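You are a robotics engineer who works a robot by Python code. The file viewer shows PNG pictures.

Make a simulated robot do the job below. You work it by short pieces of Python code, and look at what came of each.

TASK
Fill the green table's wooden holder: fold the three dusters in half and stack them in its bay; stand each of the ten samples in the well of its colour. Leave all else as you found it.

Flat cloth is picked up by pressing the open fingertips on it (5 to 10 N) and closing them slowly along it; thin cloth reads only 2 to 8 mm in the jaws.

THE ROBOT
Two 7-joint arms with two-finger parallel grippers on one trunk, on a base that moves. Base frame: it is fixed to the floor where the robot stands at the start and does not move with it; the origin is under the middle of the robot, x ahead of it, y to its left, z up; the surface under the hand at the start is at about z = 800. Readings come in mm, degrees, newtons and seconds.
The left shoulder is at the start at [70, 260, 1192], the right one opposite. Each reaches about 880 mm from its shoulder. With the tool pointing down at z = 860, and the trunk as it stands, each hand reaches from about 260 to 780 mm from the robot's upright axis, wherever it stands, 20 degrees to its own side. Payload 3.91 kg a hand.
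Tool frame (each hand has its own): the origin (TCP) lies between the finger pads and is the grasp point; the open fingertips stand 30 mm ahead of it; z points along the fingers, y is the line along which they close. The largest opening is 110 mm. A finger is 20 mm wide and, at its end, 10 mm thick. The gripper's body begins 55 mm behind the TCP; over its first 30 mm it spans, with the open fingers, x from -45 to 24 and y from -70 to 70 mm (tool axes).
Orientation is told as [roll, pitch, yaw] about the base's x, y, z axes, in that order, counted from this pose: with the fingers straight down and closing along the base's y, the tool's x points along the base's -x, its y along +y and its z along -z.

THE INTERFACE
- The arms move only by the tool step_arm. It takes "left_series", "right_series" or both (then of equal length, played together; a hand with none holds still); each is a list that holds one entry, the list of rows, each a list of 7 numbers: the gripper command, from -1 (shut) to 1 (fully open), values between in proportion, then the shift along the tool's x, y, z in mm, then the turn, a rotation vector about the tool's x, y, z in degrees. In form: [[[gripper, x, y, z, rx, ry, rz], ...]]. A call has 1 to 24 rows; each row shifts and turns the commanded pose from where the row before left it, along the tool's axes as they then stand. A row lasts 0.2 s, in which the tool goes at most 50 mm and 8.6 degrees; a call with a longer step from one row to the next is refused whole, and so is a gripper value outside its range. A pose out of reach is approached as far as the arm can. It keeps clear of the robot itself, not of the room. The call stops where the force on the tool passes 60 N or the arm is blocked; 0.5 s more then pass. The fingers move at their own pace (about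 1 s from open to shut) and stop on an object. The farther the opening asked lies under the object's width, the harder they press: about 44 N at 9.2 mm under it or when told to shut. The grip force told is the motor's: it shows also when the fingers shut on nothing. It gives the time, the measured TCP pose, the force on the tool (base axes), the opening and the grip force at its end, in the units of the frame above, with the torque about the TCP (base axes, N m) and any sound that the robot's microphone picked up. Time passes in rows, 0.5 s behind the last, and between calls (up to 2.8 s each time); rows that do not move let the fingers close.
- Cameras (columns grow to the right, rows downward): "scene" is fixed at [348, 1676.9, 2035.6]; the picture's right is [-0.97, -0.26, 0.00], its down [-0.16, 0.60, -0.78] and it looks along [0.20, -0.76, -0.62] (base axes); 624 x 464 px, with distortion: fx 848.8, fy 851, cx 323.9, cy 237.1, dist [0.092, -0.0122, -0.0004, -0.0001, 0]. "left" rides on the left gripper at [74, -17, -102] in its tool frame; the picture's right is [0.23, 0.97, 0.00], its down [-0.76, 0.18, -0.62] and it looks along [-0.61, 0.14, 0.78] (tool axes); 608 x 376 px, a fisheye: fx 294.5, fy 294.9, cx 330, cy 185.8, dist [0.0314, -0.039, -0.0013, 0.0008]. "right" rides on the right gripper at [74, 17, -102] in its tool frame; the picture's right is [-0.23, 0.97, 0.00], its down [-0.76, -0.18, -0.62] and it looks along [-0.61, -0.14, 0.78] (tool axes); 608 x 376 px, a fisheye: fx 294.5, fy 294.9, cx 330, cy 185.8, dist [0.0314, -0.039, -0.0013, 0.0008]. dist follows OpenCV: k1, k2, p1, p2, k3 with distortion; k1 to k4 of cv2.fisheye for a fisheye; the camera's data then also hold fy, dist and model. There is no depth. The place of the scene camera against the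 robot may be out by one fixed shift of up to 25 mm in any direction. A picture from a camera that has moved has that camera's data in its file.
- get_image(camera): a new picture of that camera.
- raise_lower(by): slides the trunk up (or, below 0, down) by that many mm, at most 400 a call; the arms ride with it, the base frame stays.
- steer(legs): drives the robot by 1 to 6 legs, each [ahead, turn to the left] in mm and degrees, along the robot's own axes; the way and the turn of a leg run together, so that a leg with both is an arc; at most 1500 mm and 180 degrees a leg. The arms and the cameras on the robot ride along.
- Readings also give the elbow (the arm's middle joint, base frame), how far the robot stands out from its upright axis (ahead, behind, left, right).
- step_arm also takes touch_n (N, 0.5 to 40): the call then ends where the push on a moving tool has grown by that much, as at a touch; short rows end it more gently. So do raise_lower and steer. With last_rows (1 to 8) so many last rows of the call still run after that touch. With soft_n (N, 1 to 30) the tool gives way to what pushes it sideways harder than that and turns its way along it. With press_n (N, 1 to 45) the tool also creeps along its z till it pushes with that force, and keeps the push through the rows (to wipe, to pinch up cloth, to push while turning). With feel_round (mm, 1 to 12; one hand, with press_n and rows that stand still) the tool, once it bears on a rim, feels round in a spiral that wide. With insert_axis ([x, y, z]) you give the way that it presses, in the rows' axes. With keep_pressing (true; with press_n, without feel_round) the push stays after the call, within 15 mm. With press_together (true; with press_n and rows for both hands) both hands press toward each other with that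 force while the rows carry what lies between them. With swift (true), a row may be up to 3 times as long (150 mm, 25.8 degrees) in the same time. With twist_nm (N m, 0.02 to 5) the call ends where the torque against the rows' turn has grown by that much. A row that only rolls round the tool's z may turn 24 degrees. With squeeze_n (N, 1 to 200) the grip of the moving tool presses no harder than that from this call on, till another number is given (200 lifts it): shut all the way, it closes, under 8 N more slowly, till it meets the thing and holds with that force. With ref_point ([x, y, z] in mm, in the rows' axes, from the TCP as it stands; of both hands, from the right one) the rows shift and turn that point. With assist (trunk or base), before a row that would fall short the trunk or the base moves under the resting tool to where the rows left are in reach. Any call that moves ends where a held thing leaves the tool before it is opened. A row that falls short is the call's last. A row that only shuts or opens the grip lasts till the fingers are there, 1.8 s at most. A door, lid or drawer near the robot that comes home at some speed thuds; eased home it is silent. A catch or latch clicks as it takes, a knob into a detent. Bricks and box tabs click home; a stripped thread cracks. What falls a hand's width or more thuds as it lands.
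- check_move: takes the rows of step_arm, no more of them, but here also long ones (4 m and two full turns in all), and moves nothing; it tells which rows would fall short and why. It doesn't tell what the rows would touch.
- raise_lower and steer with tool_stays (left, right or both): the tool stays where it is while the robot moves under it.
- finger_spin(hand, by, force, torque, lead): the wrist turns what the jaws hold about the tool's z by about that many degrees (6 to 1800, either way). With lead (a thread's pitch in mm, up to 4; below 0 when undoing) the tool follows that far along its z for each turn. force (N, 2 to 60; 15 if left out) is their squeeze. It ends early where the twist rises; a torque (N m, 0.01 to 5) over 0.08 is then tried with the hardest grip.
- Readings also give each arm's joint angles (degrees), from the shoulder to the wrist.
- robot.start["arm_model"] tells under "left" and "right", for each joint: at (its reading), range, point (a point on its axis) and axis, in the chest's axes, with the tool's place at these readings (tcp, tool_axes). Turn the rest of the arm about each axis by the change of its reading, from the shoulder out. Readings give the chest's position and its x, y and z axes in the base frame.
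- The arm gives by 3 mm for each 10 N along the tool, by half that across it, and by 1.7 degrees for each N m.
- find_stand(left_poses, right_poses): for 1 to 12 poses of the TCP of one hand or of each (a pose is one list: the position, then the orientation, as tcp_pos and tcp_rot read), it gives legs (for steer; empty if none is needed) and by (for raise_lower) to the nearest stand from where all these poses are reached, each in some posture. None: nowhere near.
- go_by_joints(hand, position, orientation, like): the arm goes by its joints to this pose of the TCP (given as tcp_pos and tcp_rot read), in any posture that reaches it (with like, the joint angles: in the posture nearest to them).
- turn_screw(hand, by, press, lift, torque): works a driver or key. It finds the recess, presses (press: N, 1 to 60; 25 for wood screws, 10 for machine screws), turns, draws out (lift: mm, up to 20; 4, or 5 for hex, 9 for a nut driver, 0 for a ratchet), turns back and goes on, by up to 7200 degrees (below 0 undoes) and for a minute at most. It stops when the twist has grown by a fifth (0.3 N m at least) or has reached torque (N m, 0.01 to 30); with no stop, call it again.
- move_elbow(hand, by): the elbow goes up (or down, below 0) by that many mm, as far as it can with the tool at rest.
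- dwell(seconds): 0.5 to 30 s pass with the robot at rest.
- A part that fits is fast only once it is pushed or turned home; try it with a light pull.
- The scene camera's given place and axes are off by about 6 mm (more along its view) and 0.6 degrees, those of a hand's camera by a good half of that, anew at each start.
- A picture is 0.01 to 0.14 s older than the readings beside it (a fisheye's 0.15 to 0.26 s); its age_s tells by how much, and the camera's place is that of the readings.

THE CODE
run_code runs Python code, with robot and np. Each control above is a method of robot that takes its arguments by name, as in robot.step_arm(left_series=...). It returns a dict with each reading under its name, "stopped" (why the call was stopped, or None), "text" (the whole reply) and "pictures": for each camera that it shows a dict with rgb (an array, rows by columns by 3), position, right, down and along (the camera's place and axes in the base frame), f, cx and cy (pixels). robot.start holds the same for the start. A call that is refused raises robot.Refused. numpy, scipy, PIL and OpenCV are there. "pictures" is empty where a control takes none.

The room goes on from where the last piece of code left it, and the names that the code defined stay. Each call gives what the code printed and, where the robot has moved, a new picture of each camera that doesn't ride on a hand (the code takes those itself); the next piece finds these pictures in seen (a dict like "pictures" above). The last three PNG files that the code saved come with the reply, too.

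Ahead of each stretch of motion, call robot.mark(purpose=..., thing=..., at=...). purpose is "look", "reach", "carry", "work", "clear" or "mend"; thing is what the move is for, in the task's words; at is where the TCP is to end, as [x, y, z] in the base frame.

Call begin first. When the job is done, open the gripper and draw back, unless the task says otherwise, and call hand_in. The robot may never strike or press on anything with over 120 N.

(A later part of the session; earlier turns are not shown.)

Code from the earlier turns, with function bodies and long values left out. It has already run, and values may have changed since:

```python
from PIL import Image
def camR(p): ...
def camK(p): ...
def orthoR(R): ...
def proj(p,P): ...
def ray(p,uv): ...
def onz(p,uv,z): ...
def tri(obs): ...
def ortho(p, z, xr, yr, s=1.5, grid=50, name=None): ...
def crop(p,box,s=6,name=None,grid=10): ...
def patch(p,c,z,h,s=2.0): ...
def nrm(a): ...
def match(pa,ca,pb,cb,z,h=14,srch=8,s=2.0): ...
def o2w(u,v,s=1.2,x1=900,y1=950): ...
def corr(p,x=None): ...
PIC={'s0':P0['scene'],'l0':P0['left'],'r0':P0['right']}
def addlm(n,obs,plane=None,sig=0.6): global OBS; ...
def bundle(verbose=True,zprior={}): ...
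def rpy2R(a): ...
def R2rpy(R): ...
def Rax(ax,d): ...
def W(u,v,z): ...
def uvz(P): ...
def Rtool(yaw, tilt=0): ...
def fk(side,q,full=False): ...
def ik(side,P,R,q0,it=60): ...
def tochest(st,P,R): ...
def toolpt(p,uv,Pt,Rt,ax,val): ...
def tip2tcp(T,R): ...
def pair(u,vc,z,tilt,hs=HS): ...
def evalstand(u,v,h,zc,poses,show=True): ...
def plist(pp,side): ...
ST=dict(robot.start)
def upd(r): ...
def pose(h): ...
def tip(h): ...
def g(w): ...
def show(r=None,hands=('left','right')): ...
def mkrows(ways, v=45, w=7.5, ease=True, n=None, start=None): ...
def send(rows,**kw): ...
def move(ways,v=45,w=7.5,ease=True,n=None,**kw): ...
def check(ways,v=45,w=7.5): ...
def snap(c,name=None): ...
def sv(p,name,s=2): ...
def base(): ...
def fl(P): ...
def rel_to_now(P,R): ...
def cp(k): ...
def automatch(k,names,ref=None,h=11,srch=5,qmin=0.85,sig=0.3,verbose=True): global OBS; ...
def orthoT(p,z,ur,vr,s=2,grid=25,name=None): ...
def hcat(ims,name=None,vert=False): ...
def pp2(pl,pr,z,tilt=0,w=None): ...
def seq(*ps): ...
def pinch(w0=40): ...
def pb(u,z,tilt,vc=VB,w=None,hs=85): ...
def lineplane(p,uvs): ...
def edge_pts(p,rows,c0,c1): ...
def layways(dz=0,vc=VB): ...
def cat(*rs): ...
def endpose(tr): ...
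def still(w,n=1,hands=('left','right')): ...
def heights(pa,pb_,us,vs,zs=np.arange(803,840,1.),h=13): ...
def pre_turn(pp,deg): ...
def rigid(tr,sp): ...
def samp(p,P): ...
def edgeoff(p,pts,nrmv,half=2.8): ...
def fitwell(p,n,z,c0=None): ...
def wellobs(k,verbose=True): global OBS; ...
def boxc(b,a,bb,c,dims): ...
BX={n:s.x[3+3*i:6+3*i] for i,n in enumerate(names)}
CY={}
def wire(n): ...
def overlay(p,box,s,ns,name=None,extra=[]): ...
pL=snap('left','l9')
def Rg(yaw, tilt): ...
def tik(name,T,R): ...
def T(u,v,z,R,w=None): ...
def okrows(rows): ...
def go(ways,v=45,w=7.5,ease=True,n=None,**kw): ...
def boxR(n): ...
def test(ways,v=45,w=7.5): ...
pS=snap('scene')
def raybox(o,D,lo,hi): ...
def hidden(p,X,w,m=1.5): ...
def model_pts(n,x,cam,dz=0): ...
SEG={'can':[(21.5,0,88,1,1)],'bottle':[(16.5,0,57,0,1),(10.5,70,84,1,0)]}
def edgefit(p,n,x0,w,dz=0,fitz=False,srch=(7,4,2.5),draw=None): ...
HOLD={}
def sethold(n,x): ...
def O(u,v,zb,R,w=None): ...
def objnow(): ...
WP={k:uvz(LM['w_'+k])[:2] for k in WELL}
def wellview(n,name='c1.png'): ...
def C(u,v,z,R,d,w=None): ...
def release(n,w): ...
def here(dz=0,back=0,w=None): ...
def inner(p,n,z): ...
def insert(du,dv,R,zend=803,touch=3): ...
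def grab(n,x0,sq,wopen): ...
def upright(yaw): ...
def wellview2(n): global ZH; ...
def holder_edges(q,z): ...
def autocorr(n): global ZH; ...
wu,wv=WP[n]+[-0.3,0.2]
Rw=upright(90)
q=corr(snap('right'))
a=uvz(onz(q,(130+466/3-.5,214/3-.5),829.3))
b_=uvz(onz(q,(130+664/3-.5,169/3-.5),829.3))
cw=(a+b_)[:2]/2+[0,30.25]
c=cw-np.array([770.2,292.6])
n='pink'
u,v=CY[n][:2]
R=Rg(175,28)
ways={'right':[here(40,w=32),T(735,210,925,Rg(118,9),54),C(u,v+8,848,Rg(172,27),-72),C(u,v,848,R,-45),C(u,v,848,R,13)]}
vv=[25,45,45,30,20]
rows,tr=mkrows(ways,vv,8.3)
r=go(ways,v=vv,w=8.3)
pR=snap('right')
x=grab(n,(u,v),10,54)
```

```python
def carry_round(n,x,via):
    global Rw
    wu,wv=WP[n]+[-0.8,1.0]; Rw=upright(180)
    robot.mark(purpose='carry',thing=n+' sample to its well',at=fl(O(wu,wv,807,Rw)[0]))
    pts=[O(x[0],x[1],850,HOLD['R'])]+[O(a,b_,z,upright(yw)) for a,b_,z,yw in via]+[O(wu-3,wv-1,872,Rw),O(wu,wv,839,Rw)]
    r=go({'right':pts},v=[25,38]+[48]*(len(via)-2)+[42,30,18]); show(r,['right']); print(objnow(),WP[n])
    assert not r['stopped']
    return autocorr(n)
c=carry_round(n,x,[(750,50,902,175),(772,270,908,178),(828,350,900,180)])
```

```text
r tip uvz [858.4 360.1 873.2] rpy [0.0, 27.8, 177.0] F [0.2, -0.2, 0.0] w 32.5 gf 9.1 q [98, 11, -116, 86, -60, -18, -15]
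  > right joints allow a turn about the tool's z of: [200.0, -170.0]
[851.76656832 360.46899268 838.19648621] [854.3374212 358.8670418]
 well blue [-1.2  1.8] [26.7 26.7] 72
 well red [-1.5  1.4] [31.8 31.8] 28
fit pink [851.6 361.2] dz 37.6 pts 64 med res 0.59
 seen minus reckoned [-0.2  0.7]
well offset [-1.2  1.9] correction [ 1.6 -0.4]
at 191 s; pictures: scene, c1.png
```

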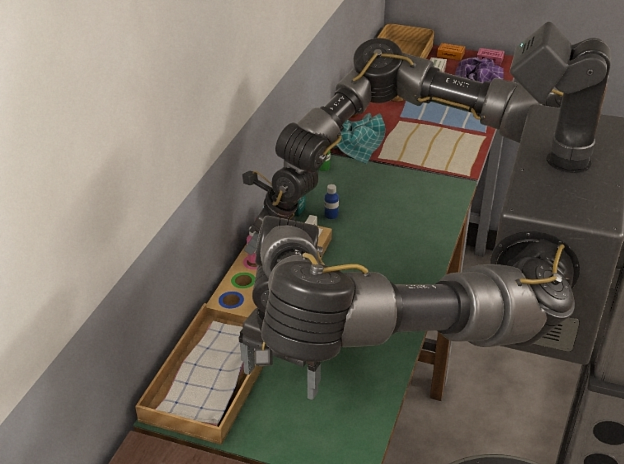

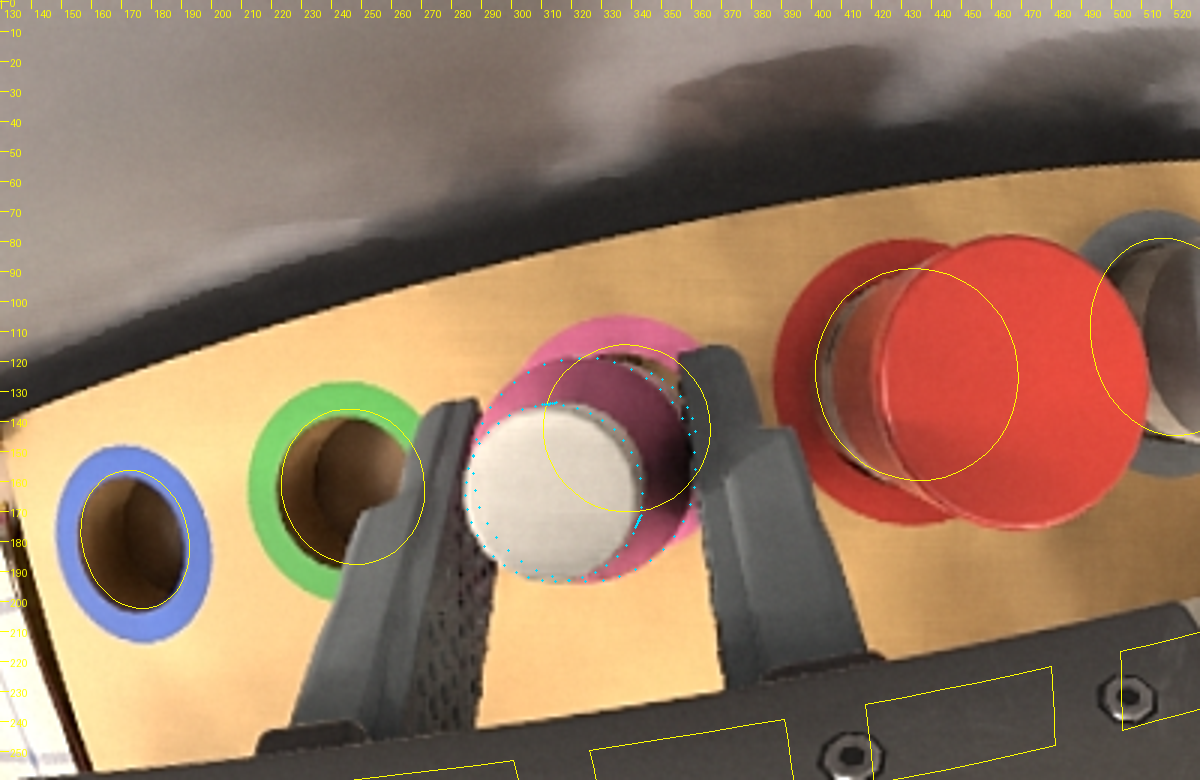

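```python
r=insert(1.4,-0.6,Rw)
assert objnow()[2]<811
sv(snap('right'),'r0.png')
n='green'; u,v=CY[n][:2]; R=Rg(170,28)
ways={'right':[here(back=78,w=42),T(795,240,935,Rg(178,28),54),T(800,-20,925,Rg(172,28)),C(u,v,848,R,-52),C(u,v,848,R,13)]}; vv=[25,42,48,36,20]
rows,tr=mkrows(ways,vv); print(len(rows['right'])); okrows(rows)
r=release('pink',42)
robot.mark(purpose='reach',thing='green sample',at=fl(C(u,v,848,R,13)[0]))
r=go(ways,v=vv); show(r,['right'])
assert not r['stopped']
x=grab(n,(u,v),10,54)
sv(snap('right'),'r.png')
```

```text
STOPPED: stopped in row 8 (right hand): the force on the tool changed by as much as was asked; the commanded pose now lies on the row's line, as far along as the tool got
r tip uvz [860.6 359.9 843.3] rpy [-0.7, 28.1, 176.7] F [0.5, 0.0, 0.6] w 32.5 gf 9.1 q [94, 11, -116, 84, -56, -20, -17]
  > right joints allow a turn about the tool's z of: [210.0, -170.0]
  > stopped in row 8 (right hand): the force on the tool changed by as much as was asked; the commanded pose now lies on the row's line, as far along as the tool got
base at [854.2 360.7 808.3] [-0.03, 0.06, 0.01]
19
r tip uvz [852.1 -92.5 836.9] rpy [0.1, 28.0, 167.0] F [0.1, -0.1, 0.5] w 53.5 gf 0.1 q [94, 57, -120, 74, -40, -5, -60]
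  > right joints allow a turn about the tool's z of: [250.0, -120.0]
fit green [847.3 -90.3] dz 0 pts 74 med res 0.26
before closing, base in tool [-21.6  -1.4  59.7]
r tip uvz [851.5 -92.  837. ] rpy [0.1, 28.0, 167.0] F [0.0, -0.1, 0.8] w 32.5 gf 10.4 q [94, 57, -120, 75, -40, -5, -60]
  > right joints allow a turn about the tool's z of: [250.0, -120.0]
fit green [845.4 -90.4] dz 0 pts 62 med res 0.43
base of green in tool [-22.7  -0.6  59.2]
at 200 s; pictures: scene, r0.png, g.png, r.png
```

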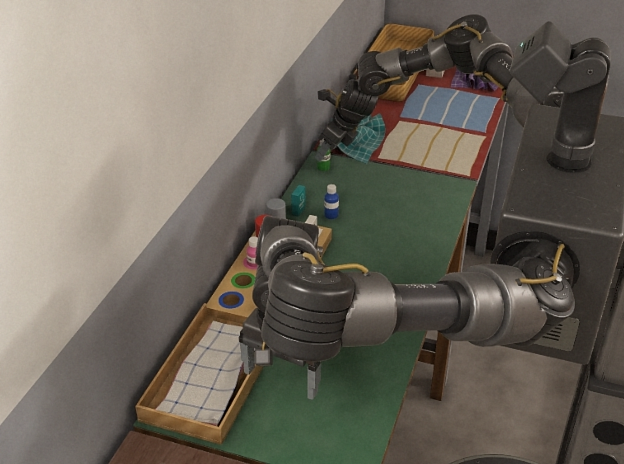

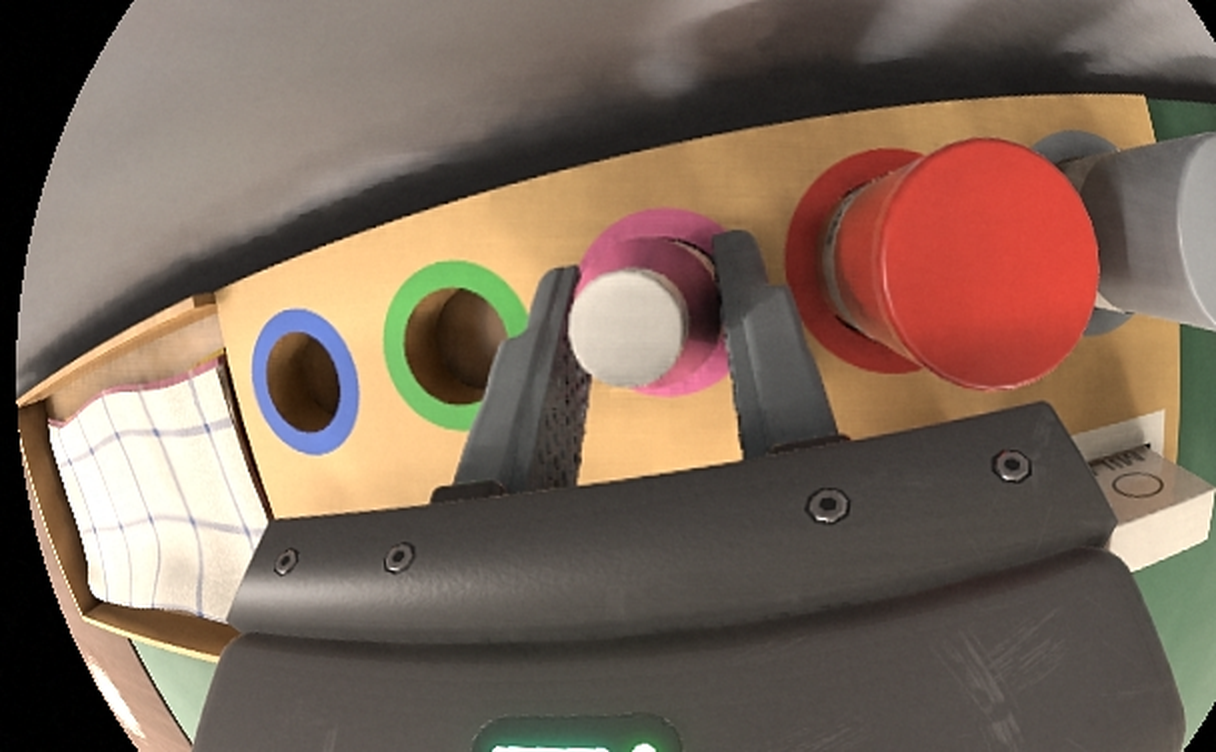

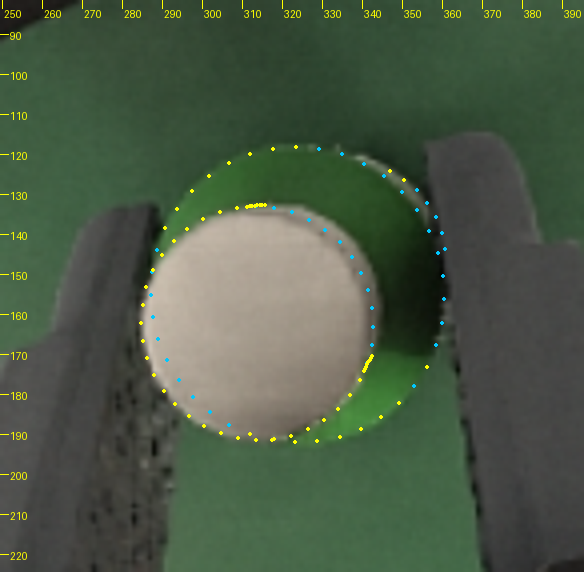

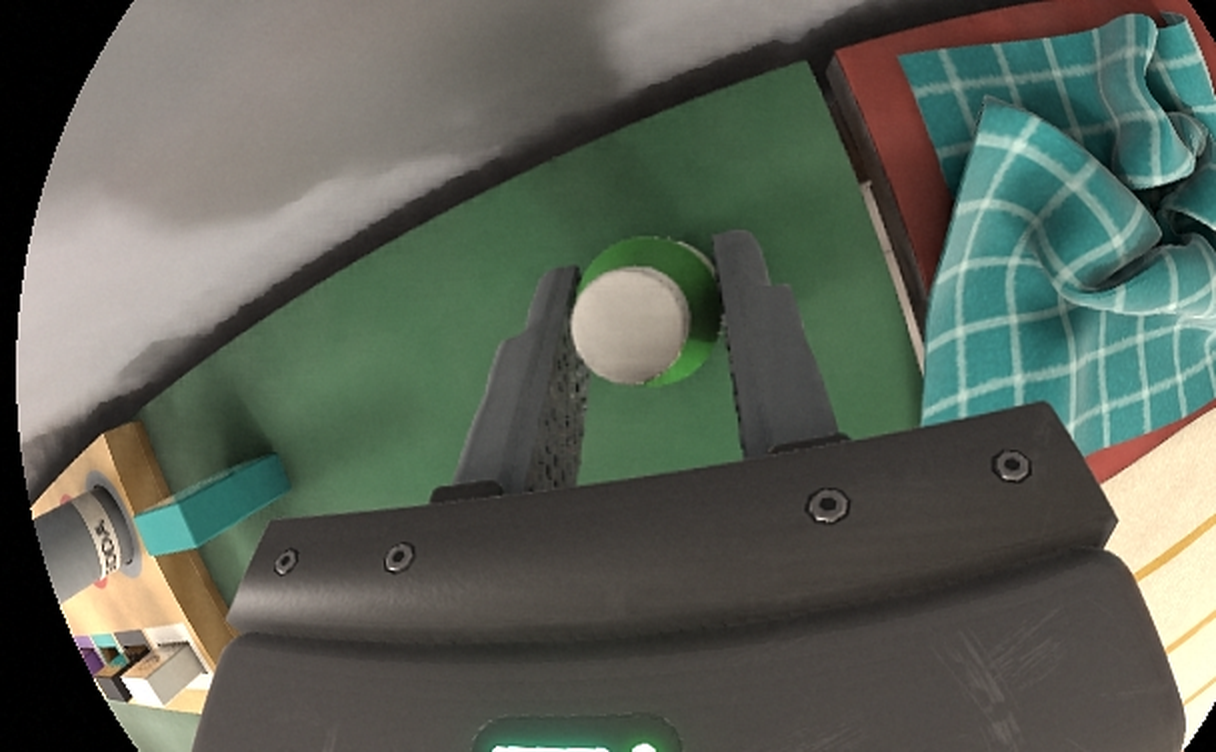

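```python
c=carry_round(n,x,[(830,-45,902,172),(808,150,914,176),(808,330,914,179),(840,416,902,180)])
```

```text
r tip uvz [860.3 425.6 875.5] rpy [0.0, 27.7, 176.9] F [0.2, 0.0, -0.2] w 32.5 gf 9.3 q [97, 2, -114, 78, -62, -16, -12]
  > right joints allow a turn about the tool's z of: [200.0, -180.0]
[853.73276396 426.21076165 839.1612156 ] [854.40744484 425.15240317]
 well blue [-0.4  0.2] [26.3 26.3] 42
 well red [-0.6  3.5] [31.2 31.2] 44
fit green [853.9 426.6] dz 38.6 pts 65 med res 0.45
 seen minus reckoned [0.2 0.4]
well offset [-0.5  0.8] correction [ 0.  -0.7]
at 204 s; pictures: scene, c1.png
```

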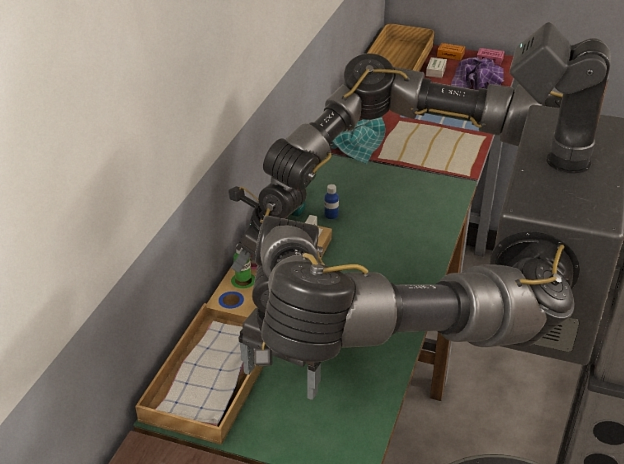

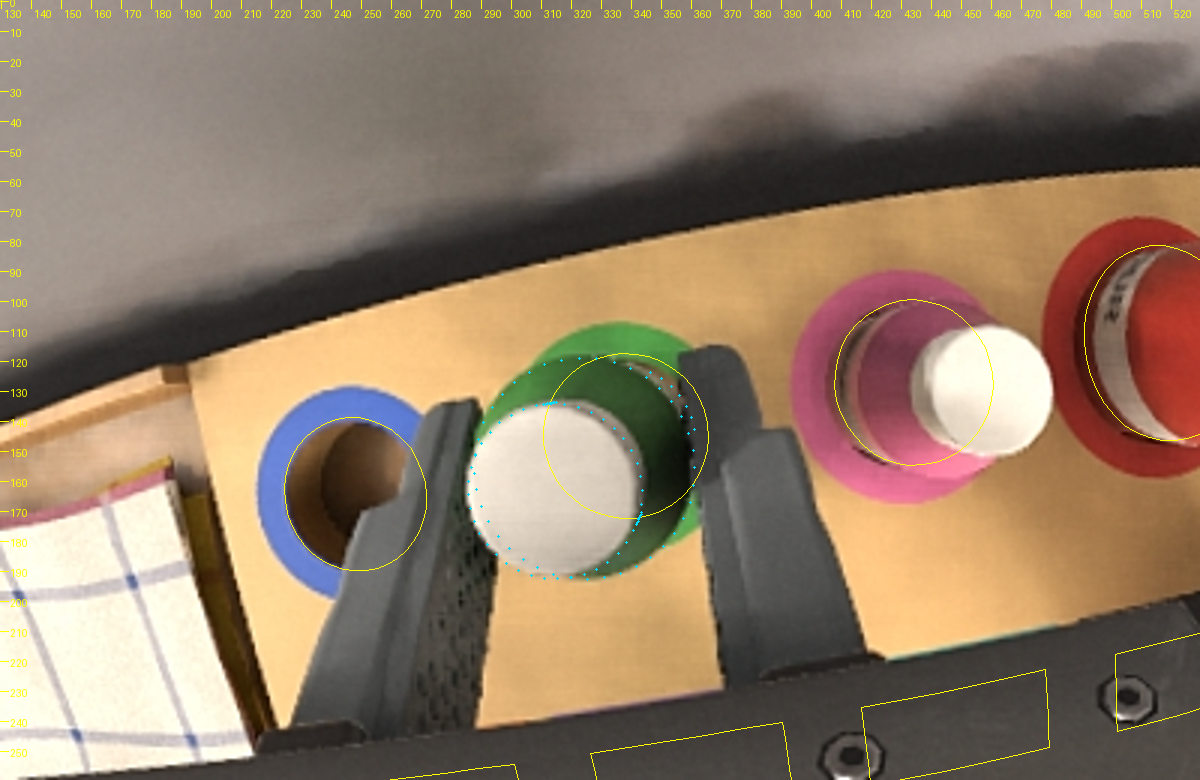

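```python
r=insert(0,-0.1,Rw)
assert objnow()[2]<811
sv(snap('right'),'r0.png')
n='blue'; u,v=CY[n][:2]; R=Rg(178,28)
ways={'right':[here(back=75,w=42),T(785,330,930,Rg(180,28),54),T(735,150,922,R),C(u,v,848,R,-52),C(u,v,848,R,13)]}; vv=[25,42,48,32,20]
rows,tr=mkrows(ways,vv); print(len(rows['right'])); okrows(rows)
r=release('green',42)
robot.mark(purpose='reach',thing='blue sample',at=fl(C(u,v,848,R,13)[0]))
r=go(ways,v=vv); show(r,['right'])
assert not r['stopped']
x=grab(n,(u,v),10,54)
pt=snap('right'); sv(pt,'r.png')
xt,_=edgefit(corr(pt),'teal',BX['teal'],ST['right_gripper_width']); print(BX['teal'])
```

```text
STOPPED: stopped in row 8 (right hand): the force on the tool changed by as much as was asked; the commanded pose now lies on the row's line, as far along as the tool got
r tip uvz [860.5 425.2 845. ] rpy [-0.1, 28.3, 176.9] F [0.5, -0.2, 0.6] w 32.5 gf 10.0 q [94, 1, -115, 76, -60, -18, -14]
  > right joints allow a turn about the tool's z of: [210.0, -170.0]
  > stopped in row 8 (right hand): the force on the tool changed by as much as was asked; the commanded pose now lies on the row's line, as far along as the tool got
base at [854.3 425.9 808.5] [0.03, 0.04, 0.03]
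17
r tip uvz [765.9 101.1 838. ] rpy [0.3, 28.0, 174.9] F [0.3, -0.3, 0.6] w 54.5 gf 0.0 q [94, 53, -117, 112, -52, -30, -35]
  > right joints allow a turn about the tool's z of: [210.0, -140.0]
fit blue [761.2 103.3] dz 0 pts 75 med res 0.27
before closing, base in tool [-21.7  -2.2  60.8]
r tip uvz [765.8 100.7 838.1] rpy [0.3, 28.0, 174.9] F [0.0, -0.1, 1.1] w 32.8 gf 8.8 q [94, 53, -117, 112, -52, -30, -36]
  > right joints allow a turn about the tool's z of: [210.0, -140.0]
fit blue [760.3 101.6] dz 0 pts 67 med res 0.17
base of blue in tool [-22.5  -0.9  60.5]
fit teal [841.7 111.9  -3.9] dz 0 pts 43 med res 0.26
[841.61997826 109.63604102  -4.18221313]
at 213 s; pictures: scene, r0.png, g.png, r.png
```

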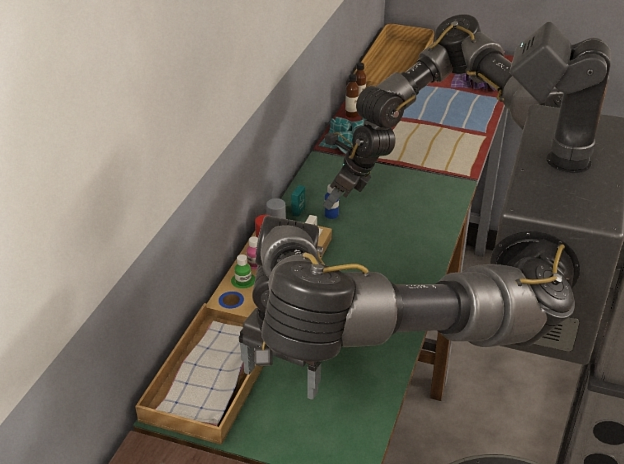

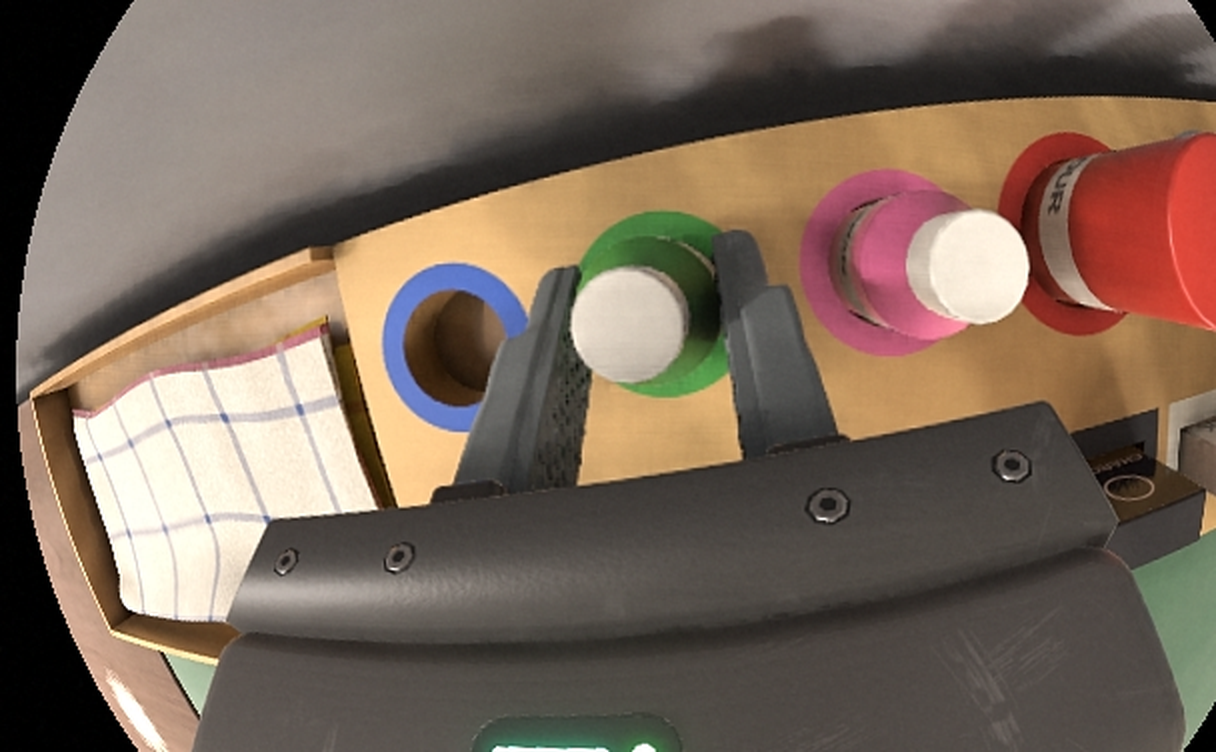

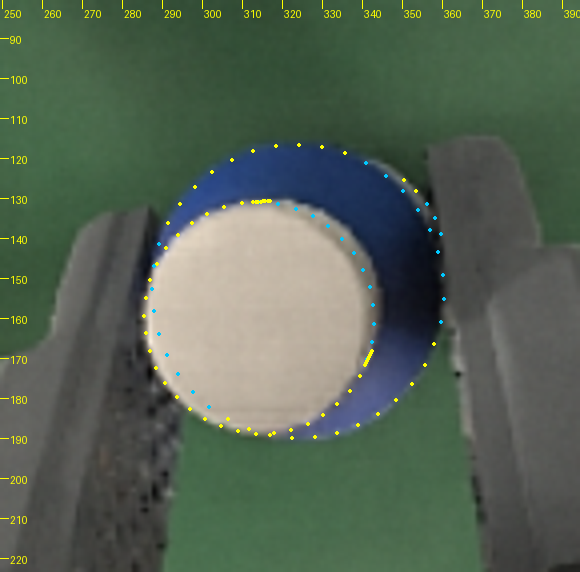

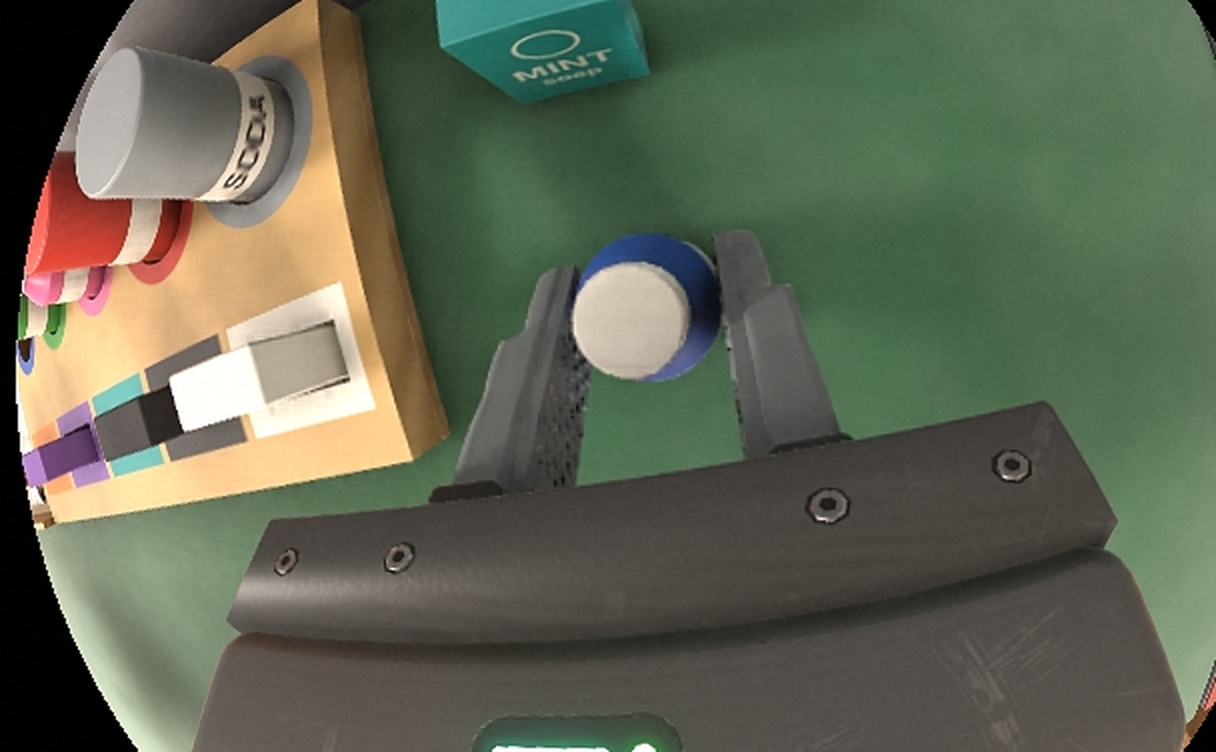

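```python
c=carry_round(n,x,[(764,128,895,178),(792,380,906,180),(838,482,898,180)])
```

```text
r tip uvz [858.5 492.8 876.1] rpy [0.1, 27.9, 177.0] F [0.4, -0.2, -0.2] w 32.6 gf 8.7 q [97, -9, -116, 67, -62, -11, -11]
  > right joints allow a turn about the tool's z of: [200.0, -180.0]
[852.92066823 493.64368901 838.58743955] [854.3021078  491.50357215]
 well green [-0.9  1.9] [26.3 26.3] 52
 well pink [-1.  3.] [26.3 26.3] 52
fit blue [853.  493.7] dz 38.0 pts 66 med res 0.5
 seen minus reckoned [0. 0.]
well offset [-0.9  2.1] correction [ 0.4 -0. ]
at 217 s; pictures: scene, c1.png
```

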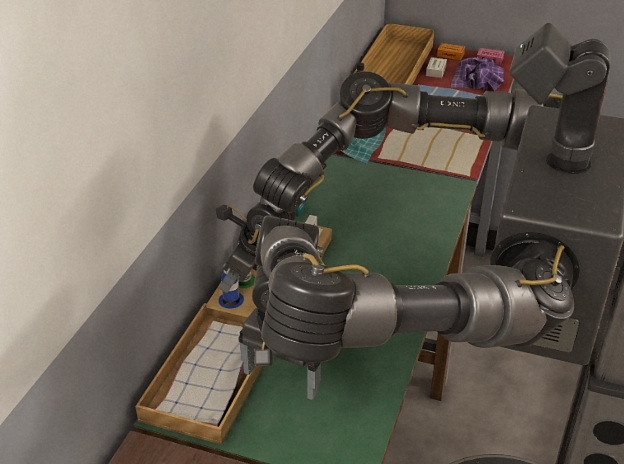

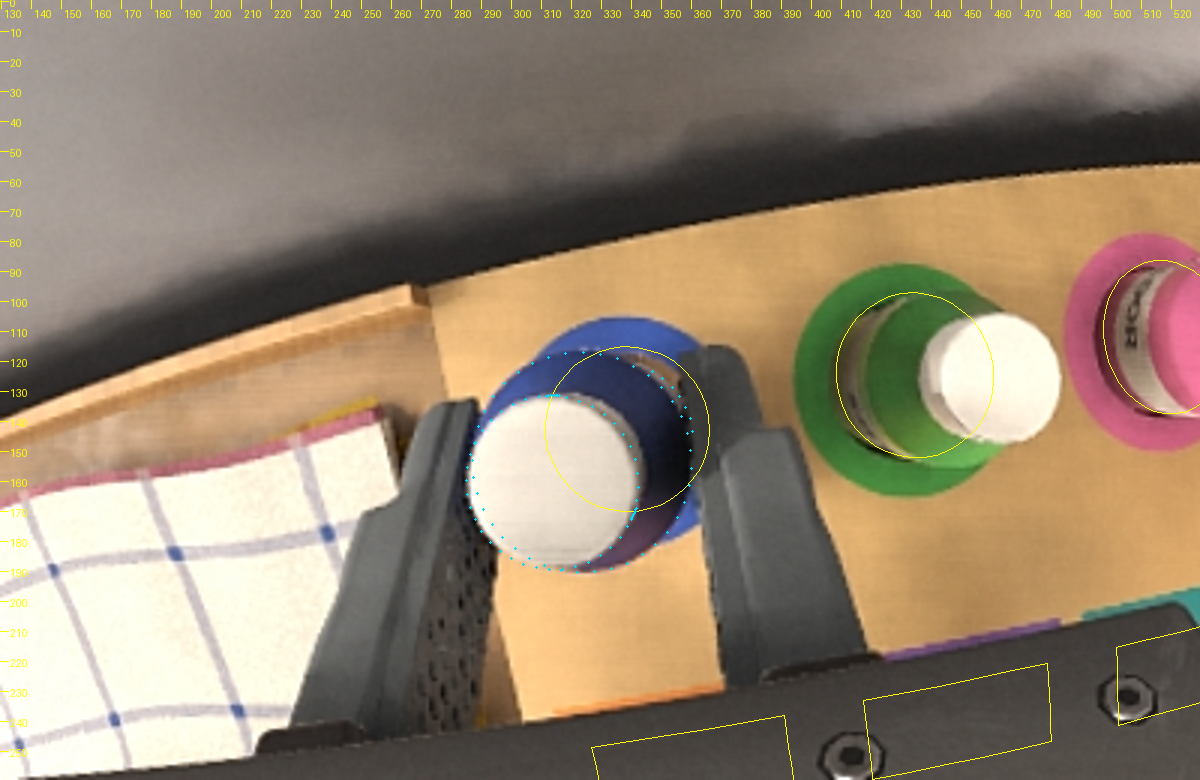

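```python
r=insert(0.5,-1.2,Rw)
assert objnow()[2]<811
sv(snap('right'),'r0.png')
n='teal'; u,v,yw=841.6,110.3,-4.0; R=Rg(180+yw,28)
ways={'right':[here(back=75,w=42),T(803,400,932,Rg(180,28),62),T(803,175,930,R),C(u,v+3,848,R,-62),C(u,v,848,R,-35),C(u,v,848,R,11)]}; vv=[25,42,48,36,26,20]
rows,tr=mkrows(ways,vv); print(len(rows['right'])); okrows(rows)
r=release('blue',42)
robot.mark(purpose='reach',thing='teal sample',at=fl(C(u,v,848,R,11)[0]))
r=go(ways,v=vv); show(r,['right'])
assert not r['stopped']
x=grab(n,(u,v,yw),10,62)
sv(snap('right'),'r.png')
```

```text
STOPPED: stopped in row 8 (right hand): the force on the tool changed by as much as was asked; the commanded pose now lies on the row's line, as far along as the tool got
r tip uvz [859.1 492.2 846. ] rpy [0.1, 28.0, 177.0] F [0.6, -0.1, 0.8] w 32.6 gf 9.2 q [94, -10, -117, 65, -60, -13, -12]
  > right joints allow a turn about the tool's z of: [360.0, -180.0]
  > stopped in row 8 (right hand): the force on the tool changed by as much as was asked; the commanded pose now lies on the row's line, as far along as the tool got
base at [853.6 493.1 808.5] [0.03, 0.04, 0.01]
18
r tip uvz [847.3 110.3 839.5] rpy [0.0, 28.0, 173.0] F [0.4, -0.3, 0.3] w 61.6 gf 0.0 q [96, 43, -119, 94, -48, -20, -38]
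  > right joints allow a turn about the tool's z of: [220.0, -140.0]
fit teal [841.3 112.2  -3.5] dz 0 pts 48 med res 0.21
before closing, base in tool [-23.6  -1.5  61.5]
r tip uvz [847.3 110.1 839.8] rpy [-0.1, 28.0, 173.0] F [0.2, -0.2, 0.8] w 43.6 gf 10.4 q [96, 44, -119, 94, -48, -20, -38]
  > right joints allow a turn about the tool's z of: [220.0, -140.0]
fit teal [841.2 111.2  -3.7] dz 0 pts 24 med res 0.26
base of teal in tool [-23.8  -0.7  61.8]
at 226 s; pictures: scene, r0.png, g.png, r.png
```

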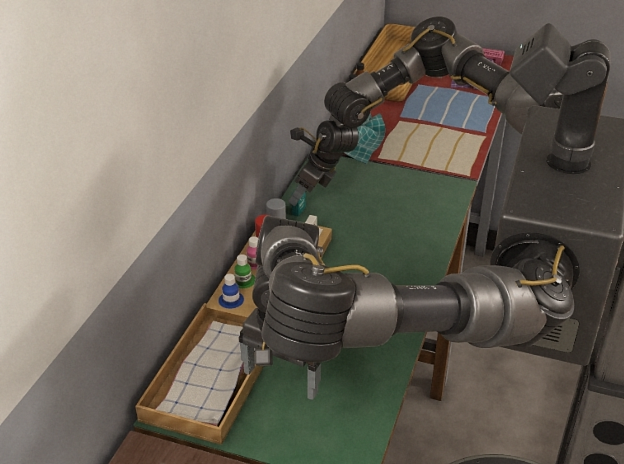

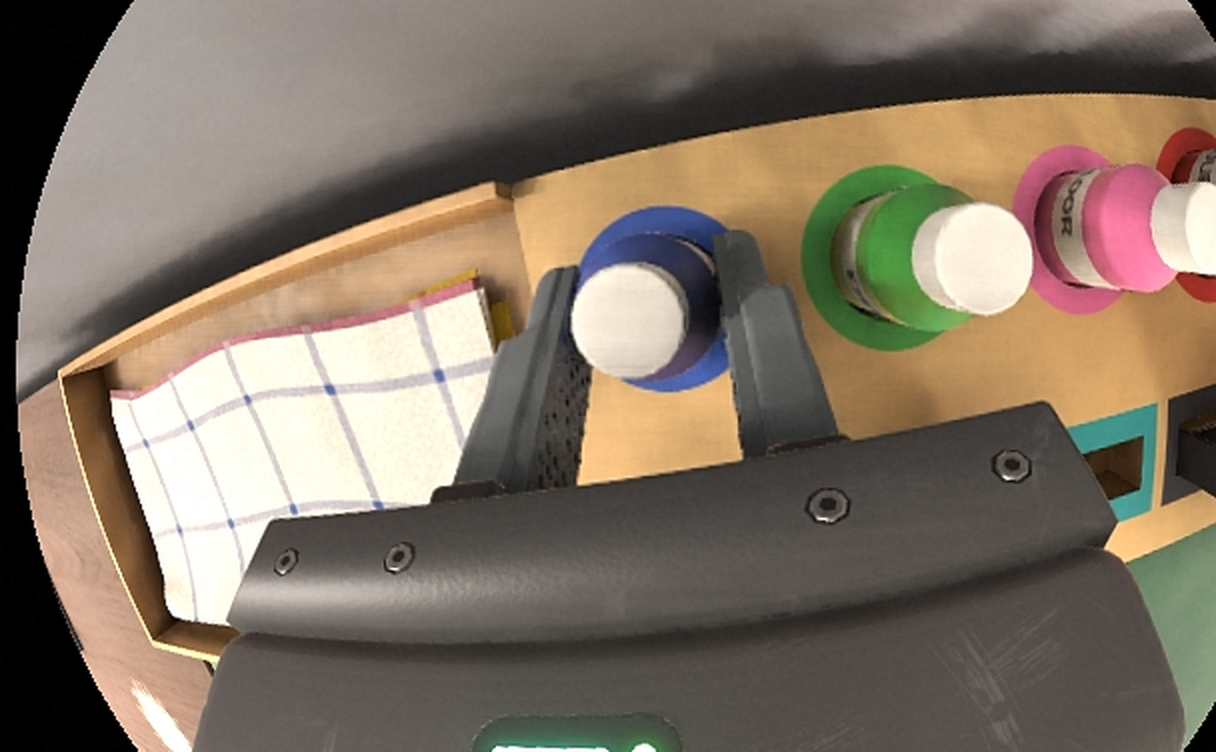

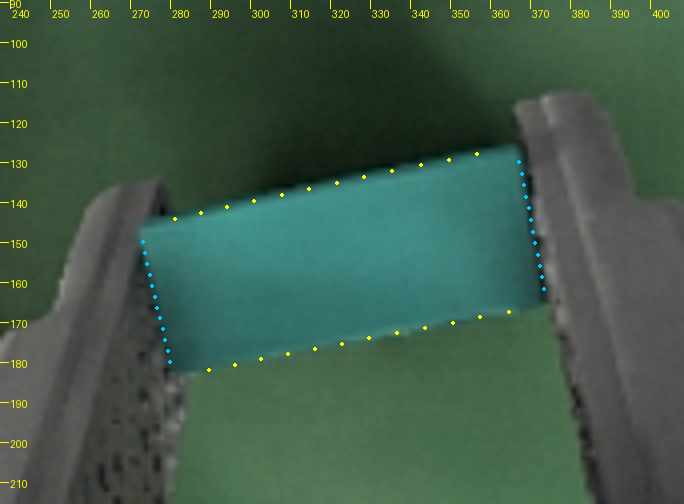

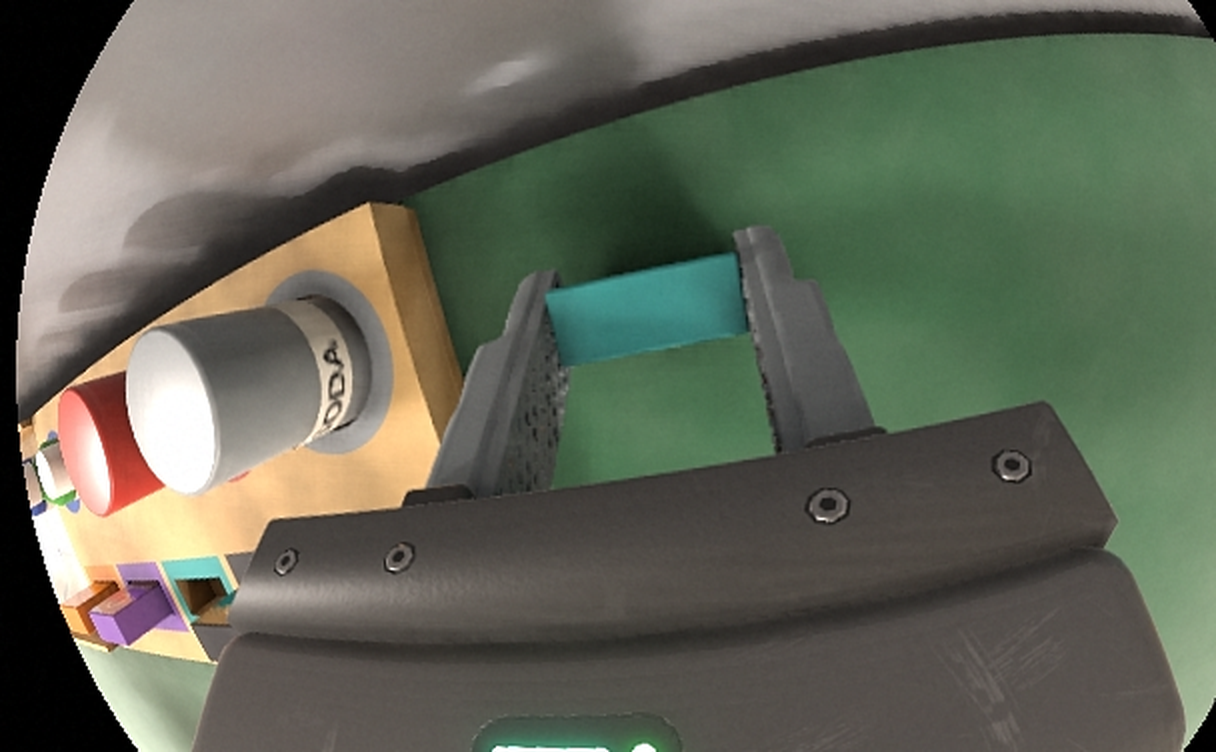

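```python
HOLD['off'][1]=-0.4
wu,wv=WP[n]+[-0.8,1.0]; Rw=upright(179.8)
robot.mark(purpose='carry',thing='teal sample to its well',at=fl(O(wu,wv,807,Rw)[0]))
r=go({'right':[O(x[0]-4,x[1],838,HOLD['R']),O(795,140,888,upright(177)),O(773,300,896,Rw),O(wu,wv-2,878,Rw),O(wu,wv,839,Rw)]},v=[25,38,48,32,18]); show(r,['right']); print(objnow(),WP[n])
c=autocorr(n)
q=corr(snap('right')); orthoT(q,829.3,(735,850),(270,450),6,grid=10,name='o1.png')
```

```text
r tip uvz [776.4 359.8 877.2] rpy [0.1, 28.1, 176.7] F [0.3, 0.0, 0.0] w 43.6 gf 10.7 q [99, 13, -114, 106, -68, -25, 3]
  > right joints allow a turn about the tool's z of: [170.0, -180.0]
[770.34443614 360.21225035 838.0124002 ] [770.99379206 358.9391111 ]
 well orange [-0.9  2. ] [21.2 30.4] 42
fit teal [770.6 295.1   1.2] dz 37.4 pts 12 med res 0.93
 seen minus reckoned [  0.3 -65.1]
well offset [-0.9  2. ] correction [-0.5 65.8]
at 229 s; pictures: scene, c1.png, o1.png
```

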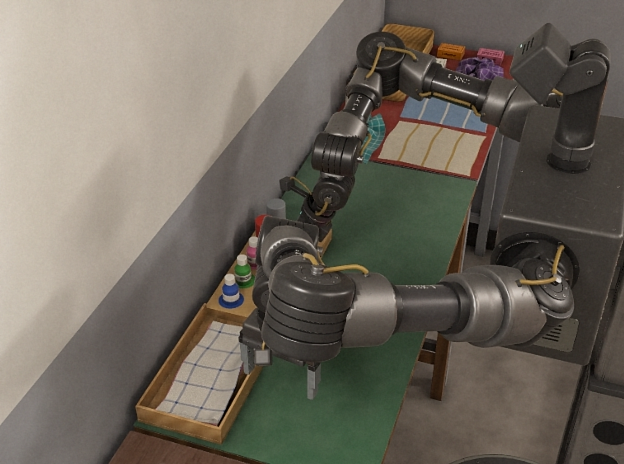

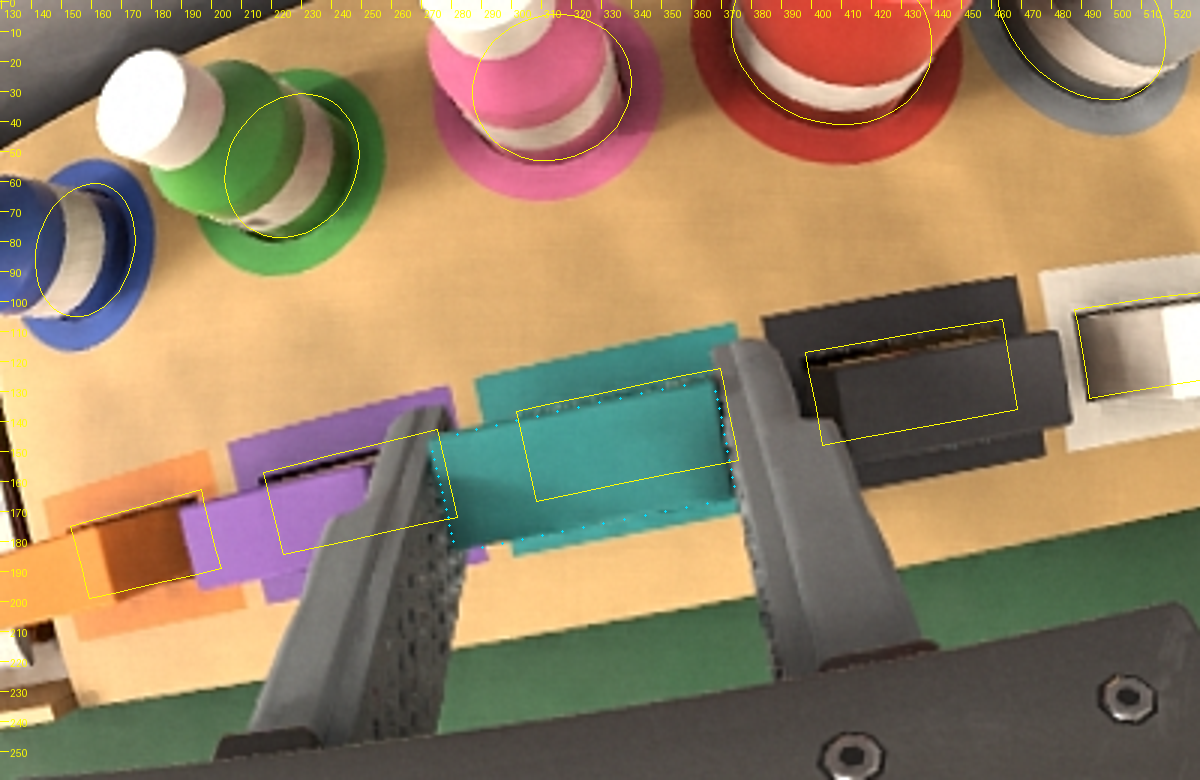

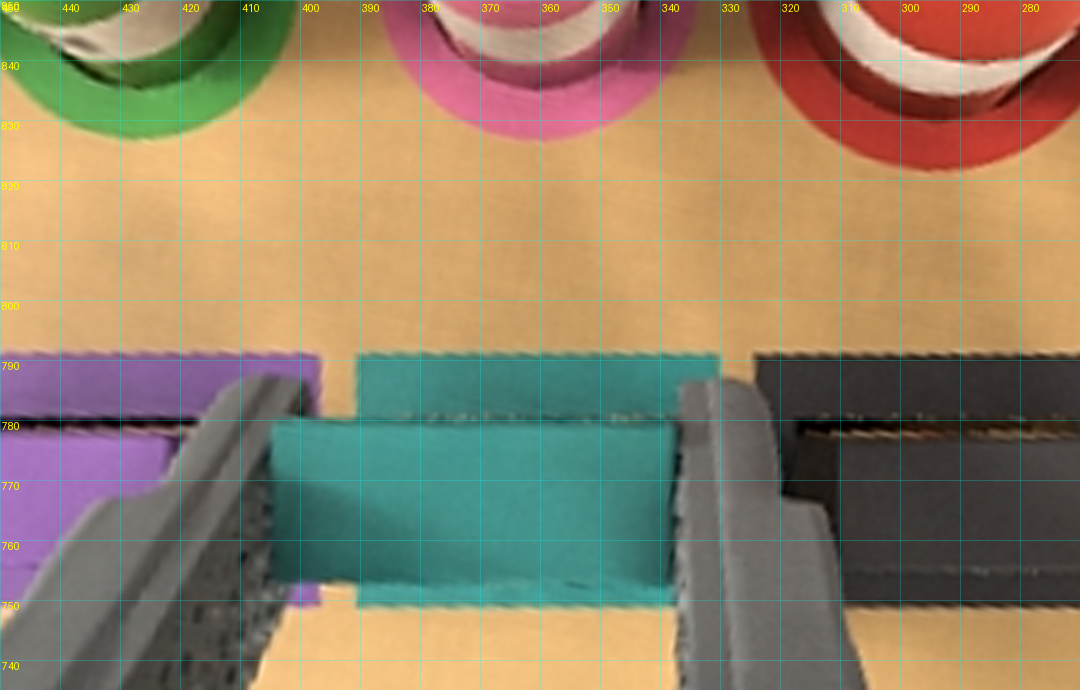

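```python
r=insert(-0.2,0.0,Rw)
sv(snap('right'),'r0.png')
```

```text
STOPPED: stopped in row 8 (right hand): the force on the tool changed by as much as was asked; the commanded pose now lies on the row's line, as far along as the tool got
r tip uvz [776.1 360.2 847.7] rpy [0.0, 28.0, 176.7] F [0.5, 0.1, 0.5] w 43.6 gf 10.2 q [96, 12, -116, 104, -66, -28, 2]
  > right joints allow a turn about the tool's z of: [170.0, -180.0]
  > stopped in row 8 (right hand): the force on the tool changed by as much as was asked; the commanded pose now lies on the row's line, as far along as the tool got
base at [770.  360.6 808.5] [0.01, 0.07, 0.01]
at 231 s; pictures: scene, r0.png
```

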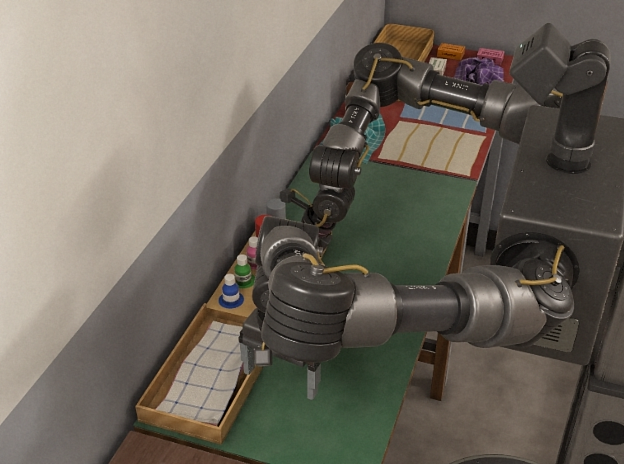

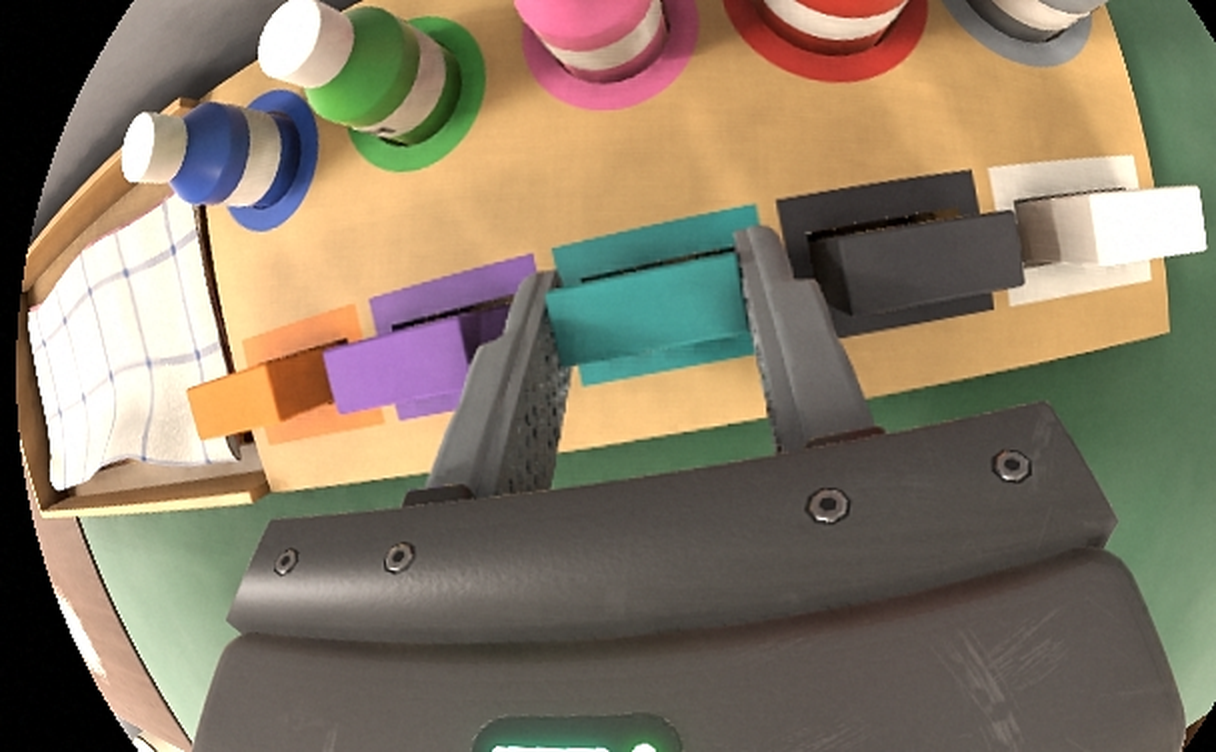

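```python
Pl_,Rl_=pose('left')
ways={'right':[here(back=60,w=51),T(690,290,985,Rg(178,28),110)],'left':[(Pl_+W(-25,10,5),Rl_,110),(Pl_+W(-120,55,30),Rl_,110)]}; vv=[25,40]
rows,tr=mkrows(ways,vv); okrows(rows)
r=release('teal',51)
robot.mark(purpose='clear',thing='holder',at=fl(ways['right'][-1][0]))
r=go(ways,v=vv); show(r)
pR=snap('right'); pL=snap('left'); pS=snap('scene')
sv(pR,'r.png'); sv(pL,'l.png'); crop(pS,(125,180,365,455),4,'s.png')
```

```text
Traceback (most recent call last):
  File "code66", line 4, in <module>
    rows,tr=mkrows(ways,vv); okrows(rows)
                             ~~~~~~^^^^^^
  File "code34", line 5, in okrows
    if 'every row is in reach' not in t: raise RuntimeError(t)
                                         ^^^^^^^^^^^^^^^^^^^^^
RuntimeError: left hand would fall short: row 7 (row 7: joint 3, 4 at its end (1 is at the shoulder); short by 23.0 mm and 0.0 degrees; the last pose is in reach with the trunk moved by -50.0 mm; with assist the robot looks for a place from which the rows are in reach)
at 231 s; pictures: scene
```

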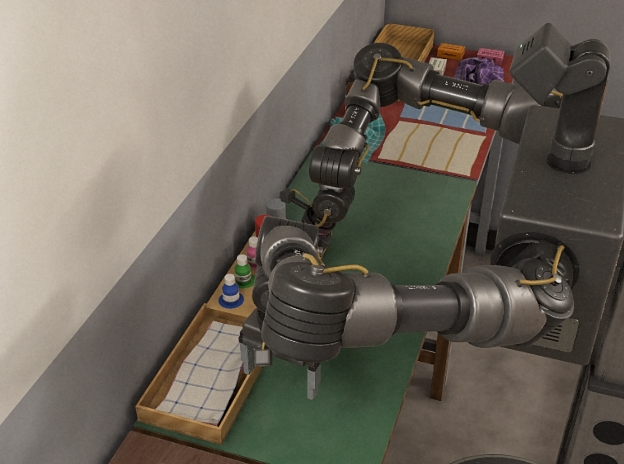

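```python
ways={'right':[here(back=60,w=51),T(705,330,990,Rg(180,28),110)]}; vv=[25,40]
rows,tr=mkrows(ways,vv); okrows(rows)
r=release('teal',51)
robot.mark(purpose='clear',thing='holder',at=fl(ways['right'][-1][0]))
r=go(ways,v=vv); show(r)
pR=snap('right'); pL=snap('left'); pS=snap('scene')
overlay(corr(pR),(0,0,608,260),2,[],'r.png'); sv(pL,'l.png'); 
a=Image.fromarray(PIC['s1']['rgb']).crop((300,0,520,230)).resize((660,690),Image.LANCZOS); b_=Image.fromarray(pS['rgb']).crop((300,0,520,230)).resize((660,690),Image.LANCZOS); hcat([a,b_],'s.png')
```

```text
l tip uvz [629.8 780.4 954.6] rpy [0.2, -0.1, -101.2] F [-0.1, 0.1, 0.0] w 110.0 gf 0.1 q [121, 46, -124, 125, -69, 12, 67]
r tip uvz [705.1 329.9 990.3] rpy [0.0, 27.9, 176.8] F [0.2, -0.1, 0.5] w 110.0 gf 0.0 q [121, 15, -116, 129, -69, -13, 21]
  > right joints allow a turn about the tool's z of: [150.0, -190.0]
at 234 s; pictures: scene, r.png, l.png, s.png
```

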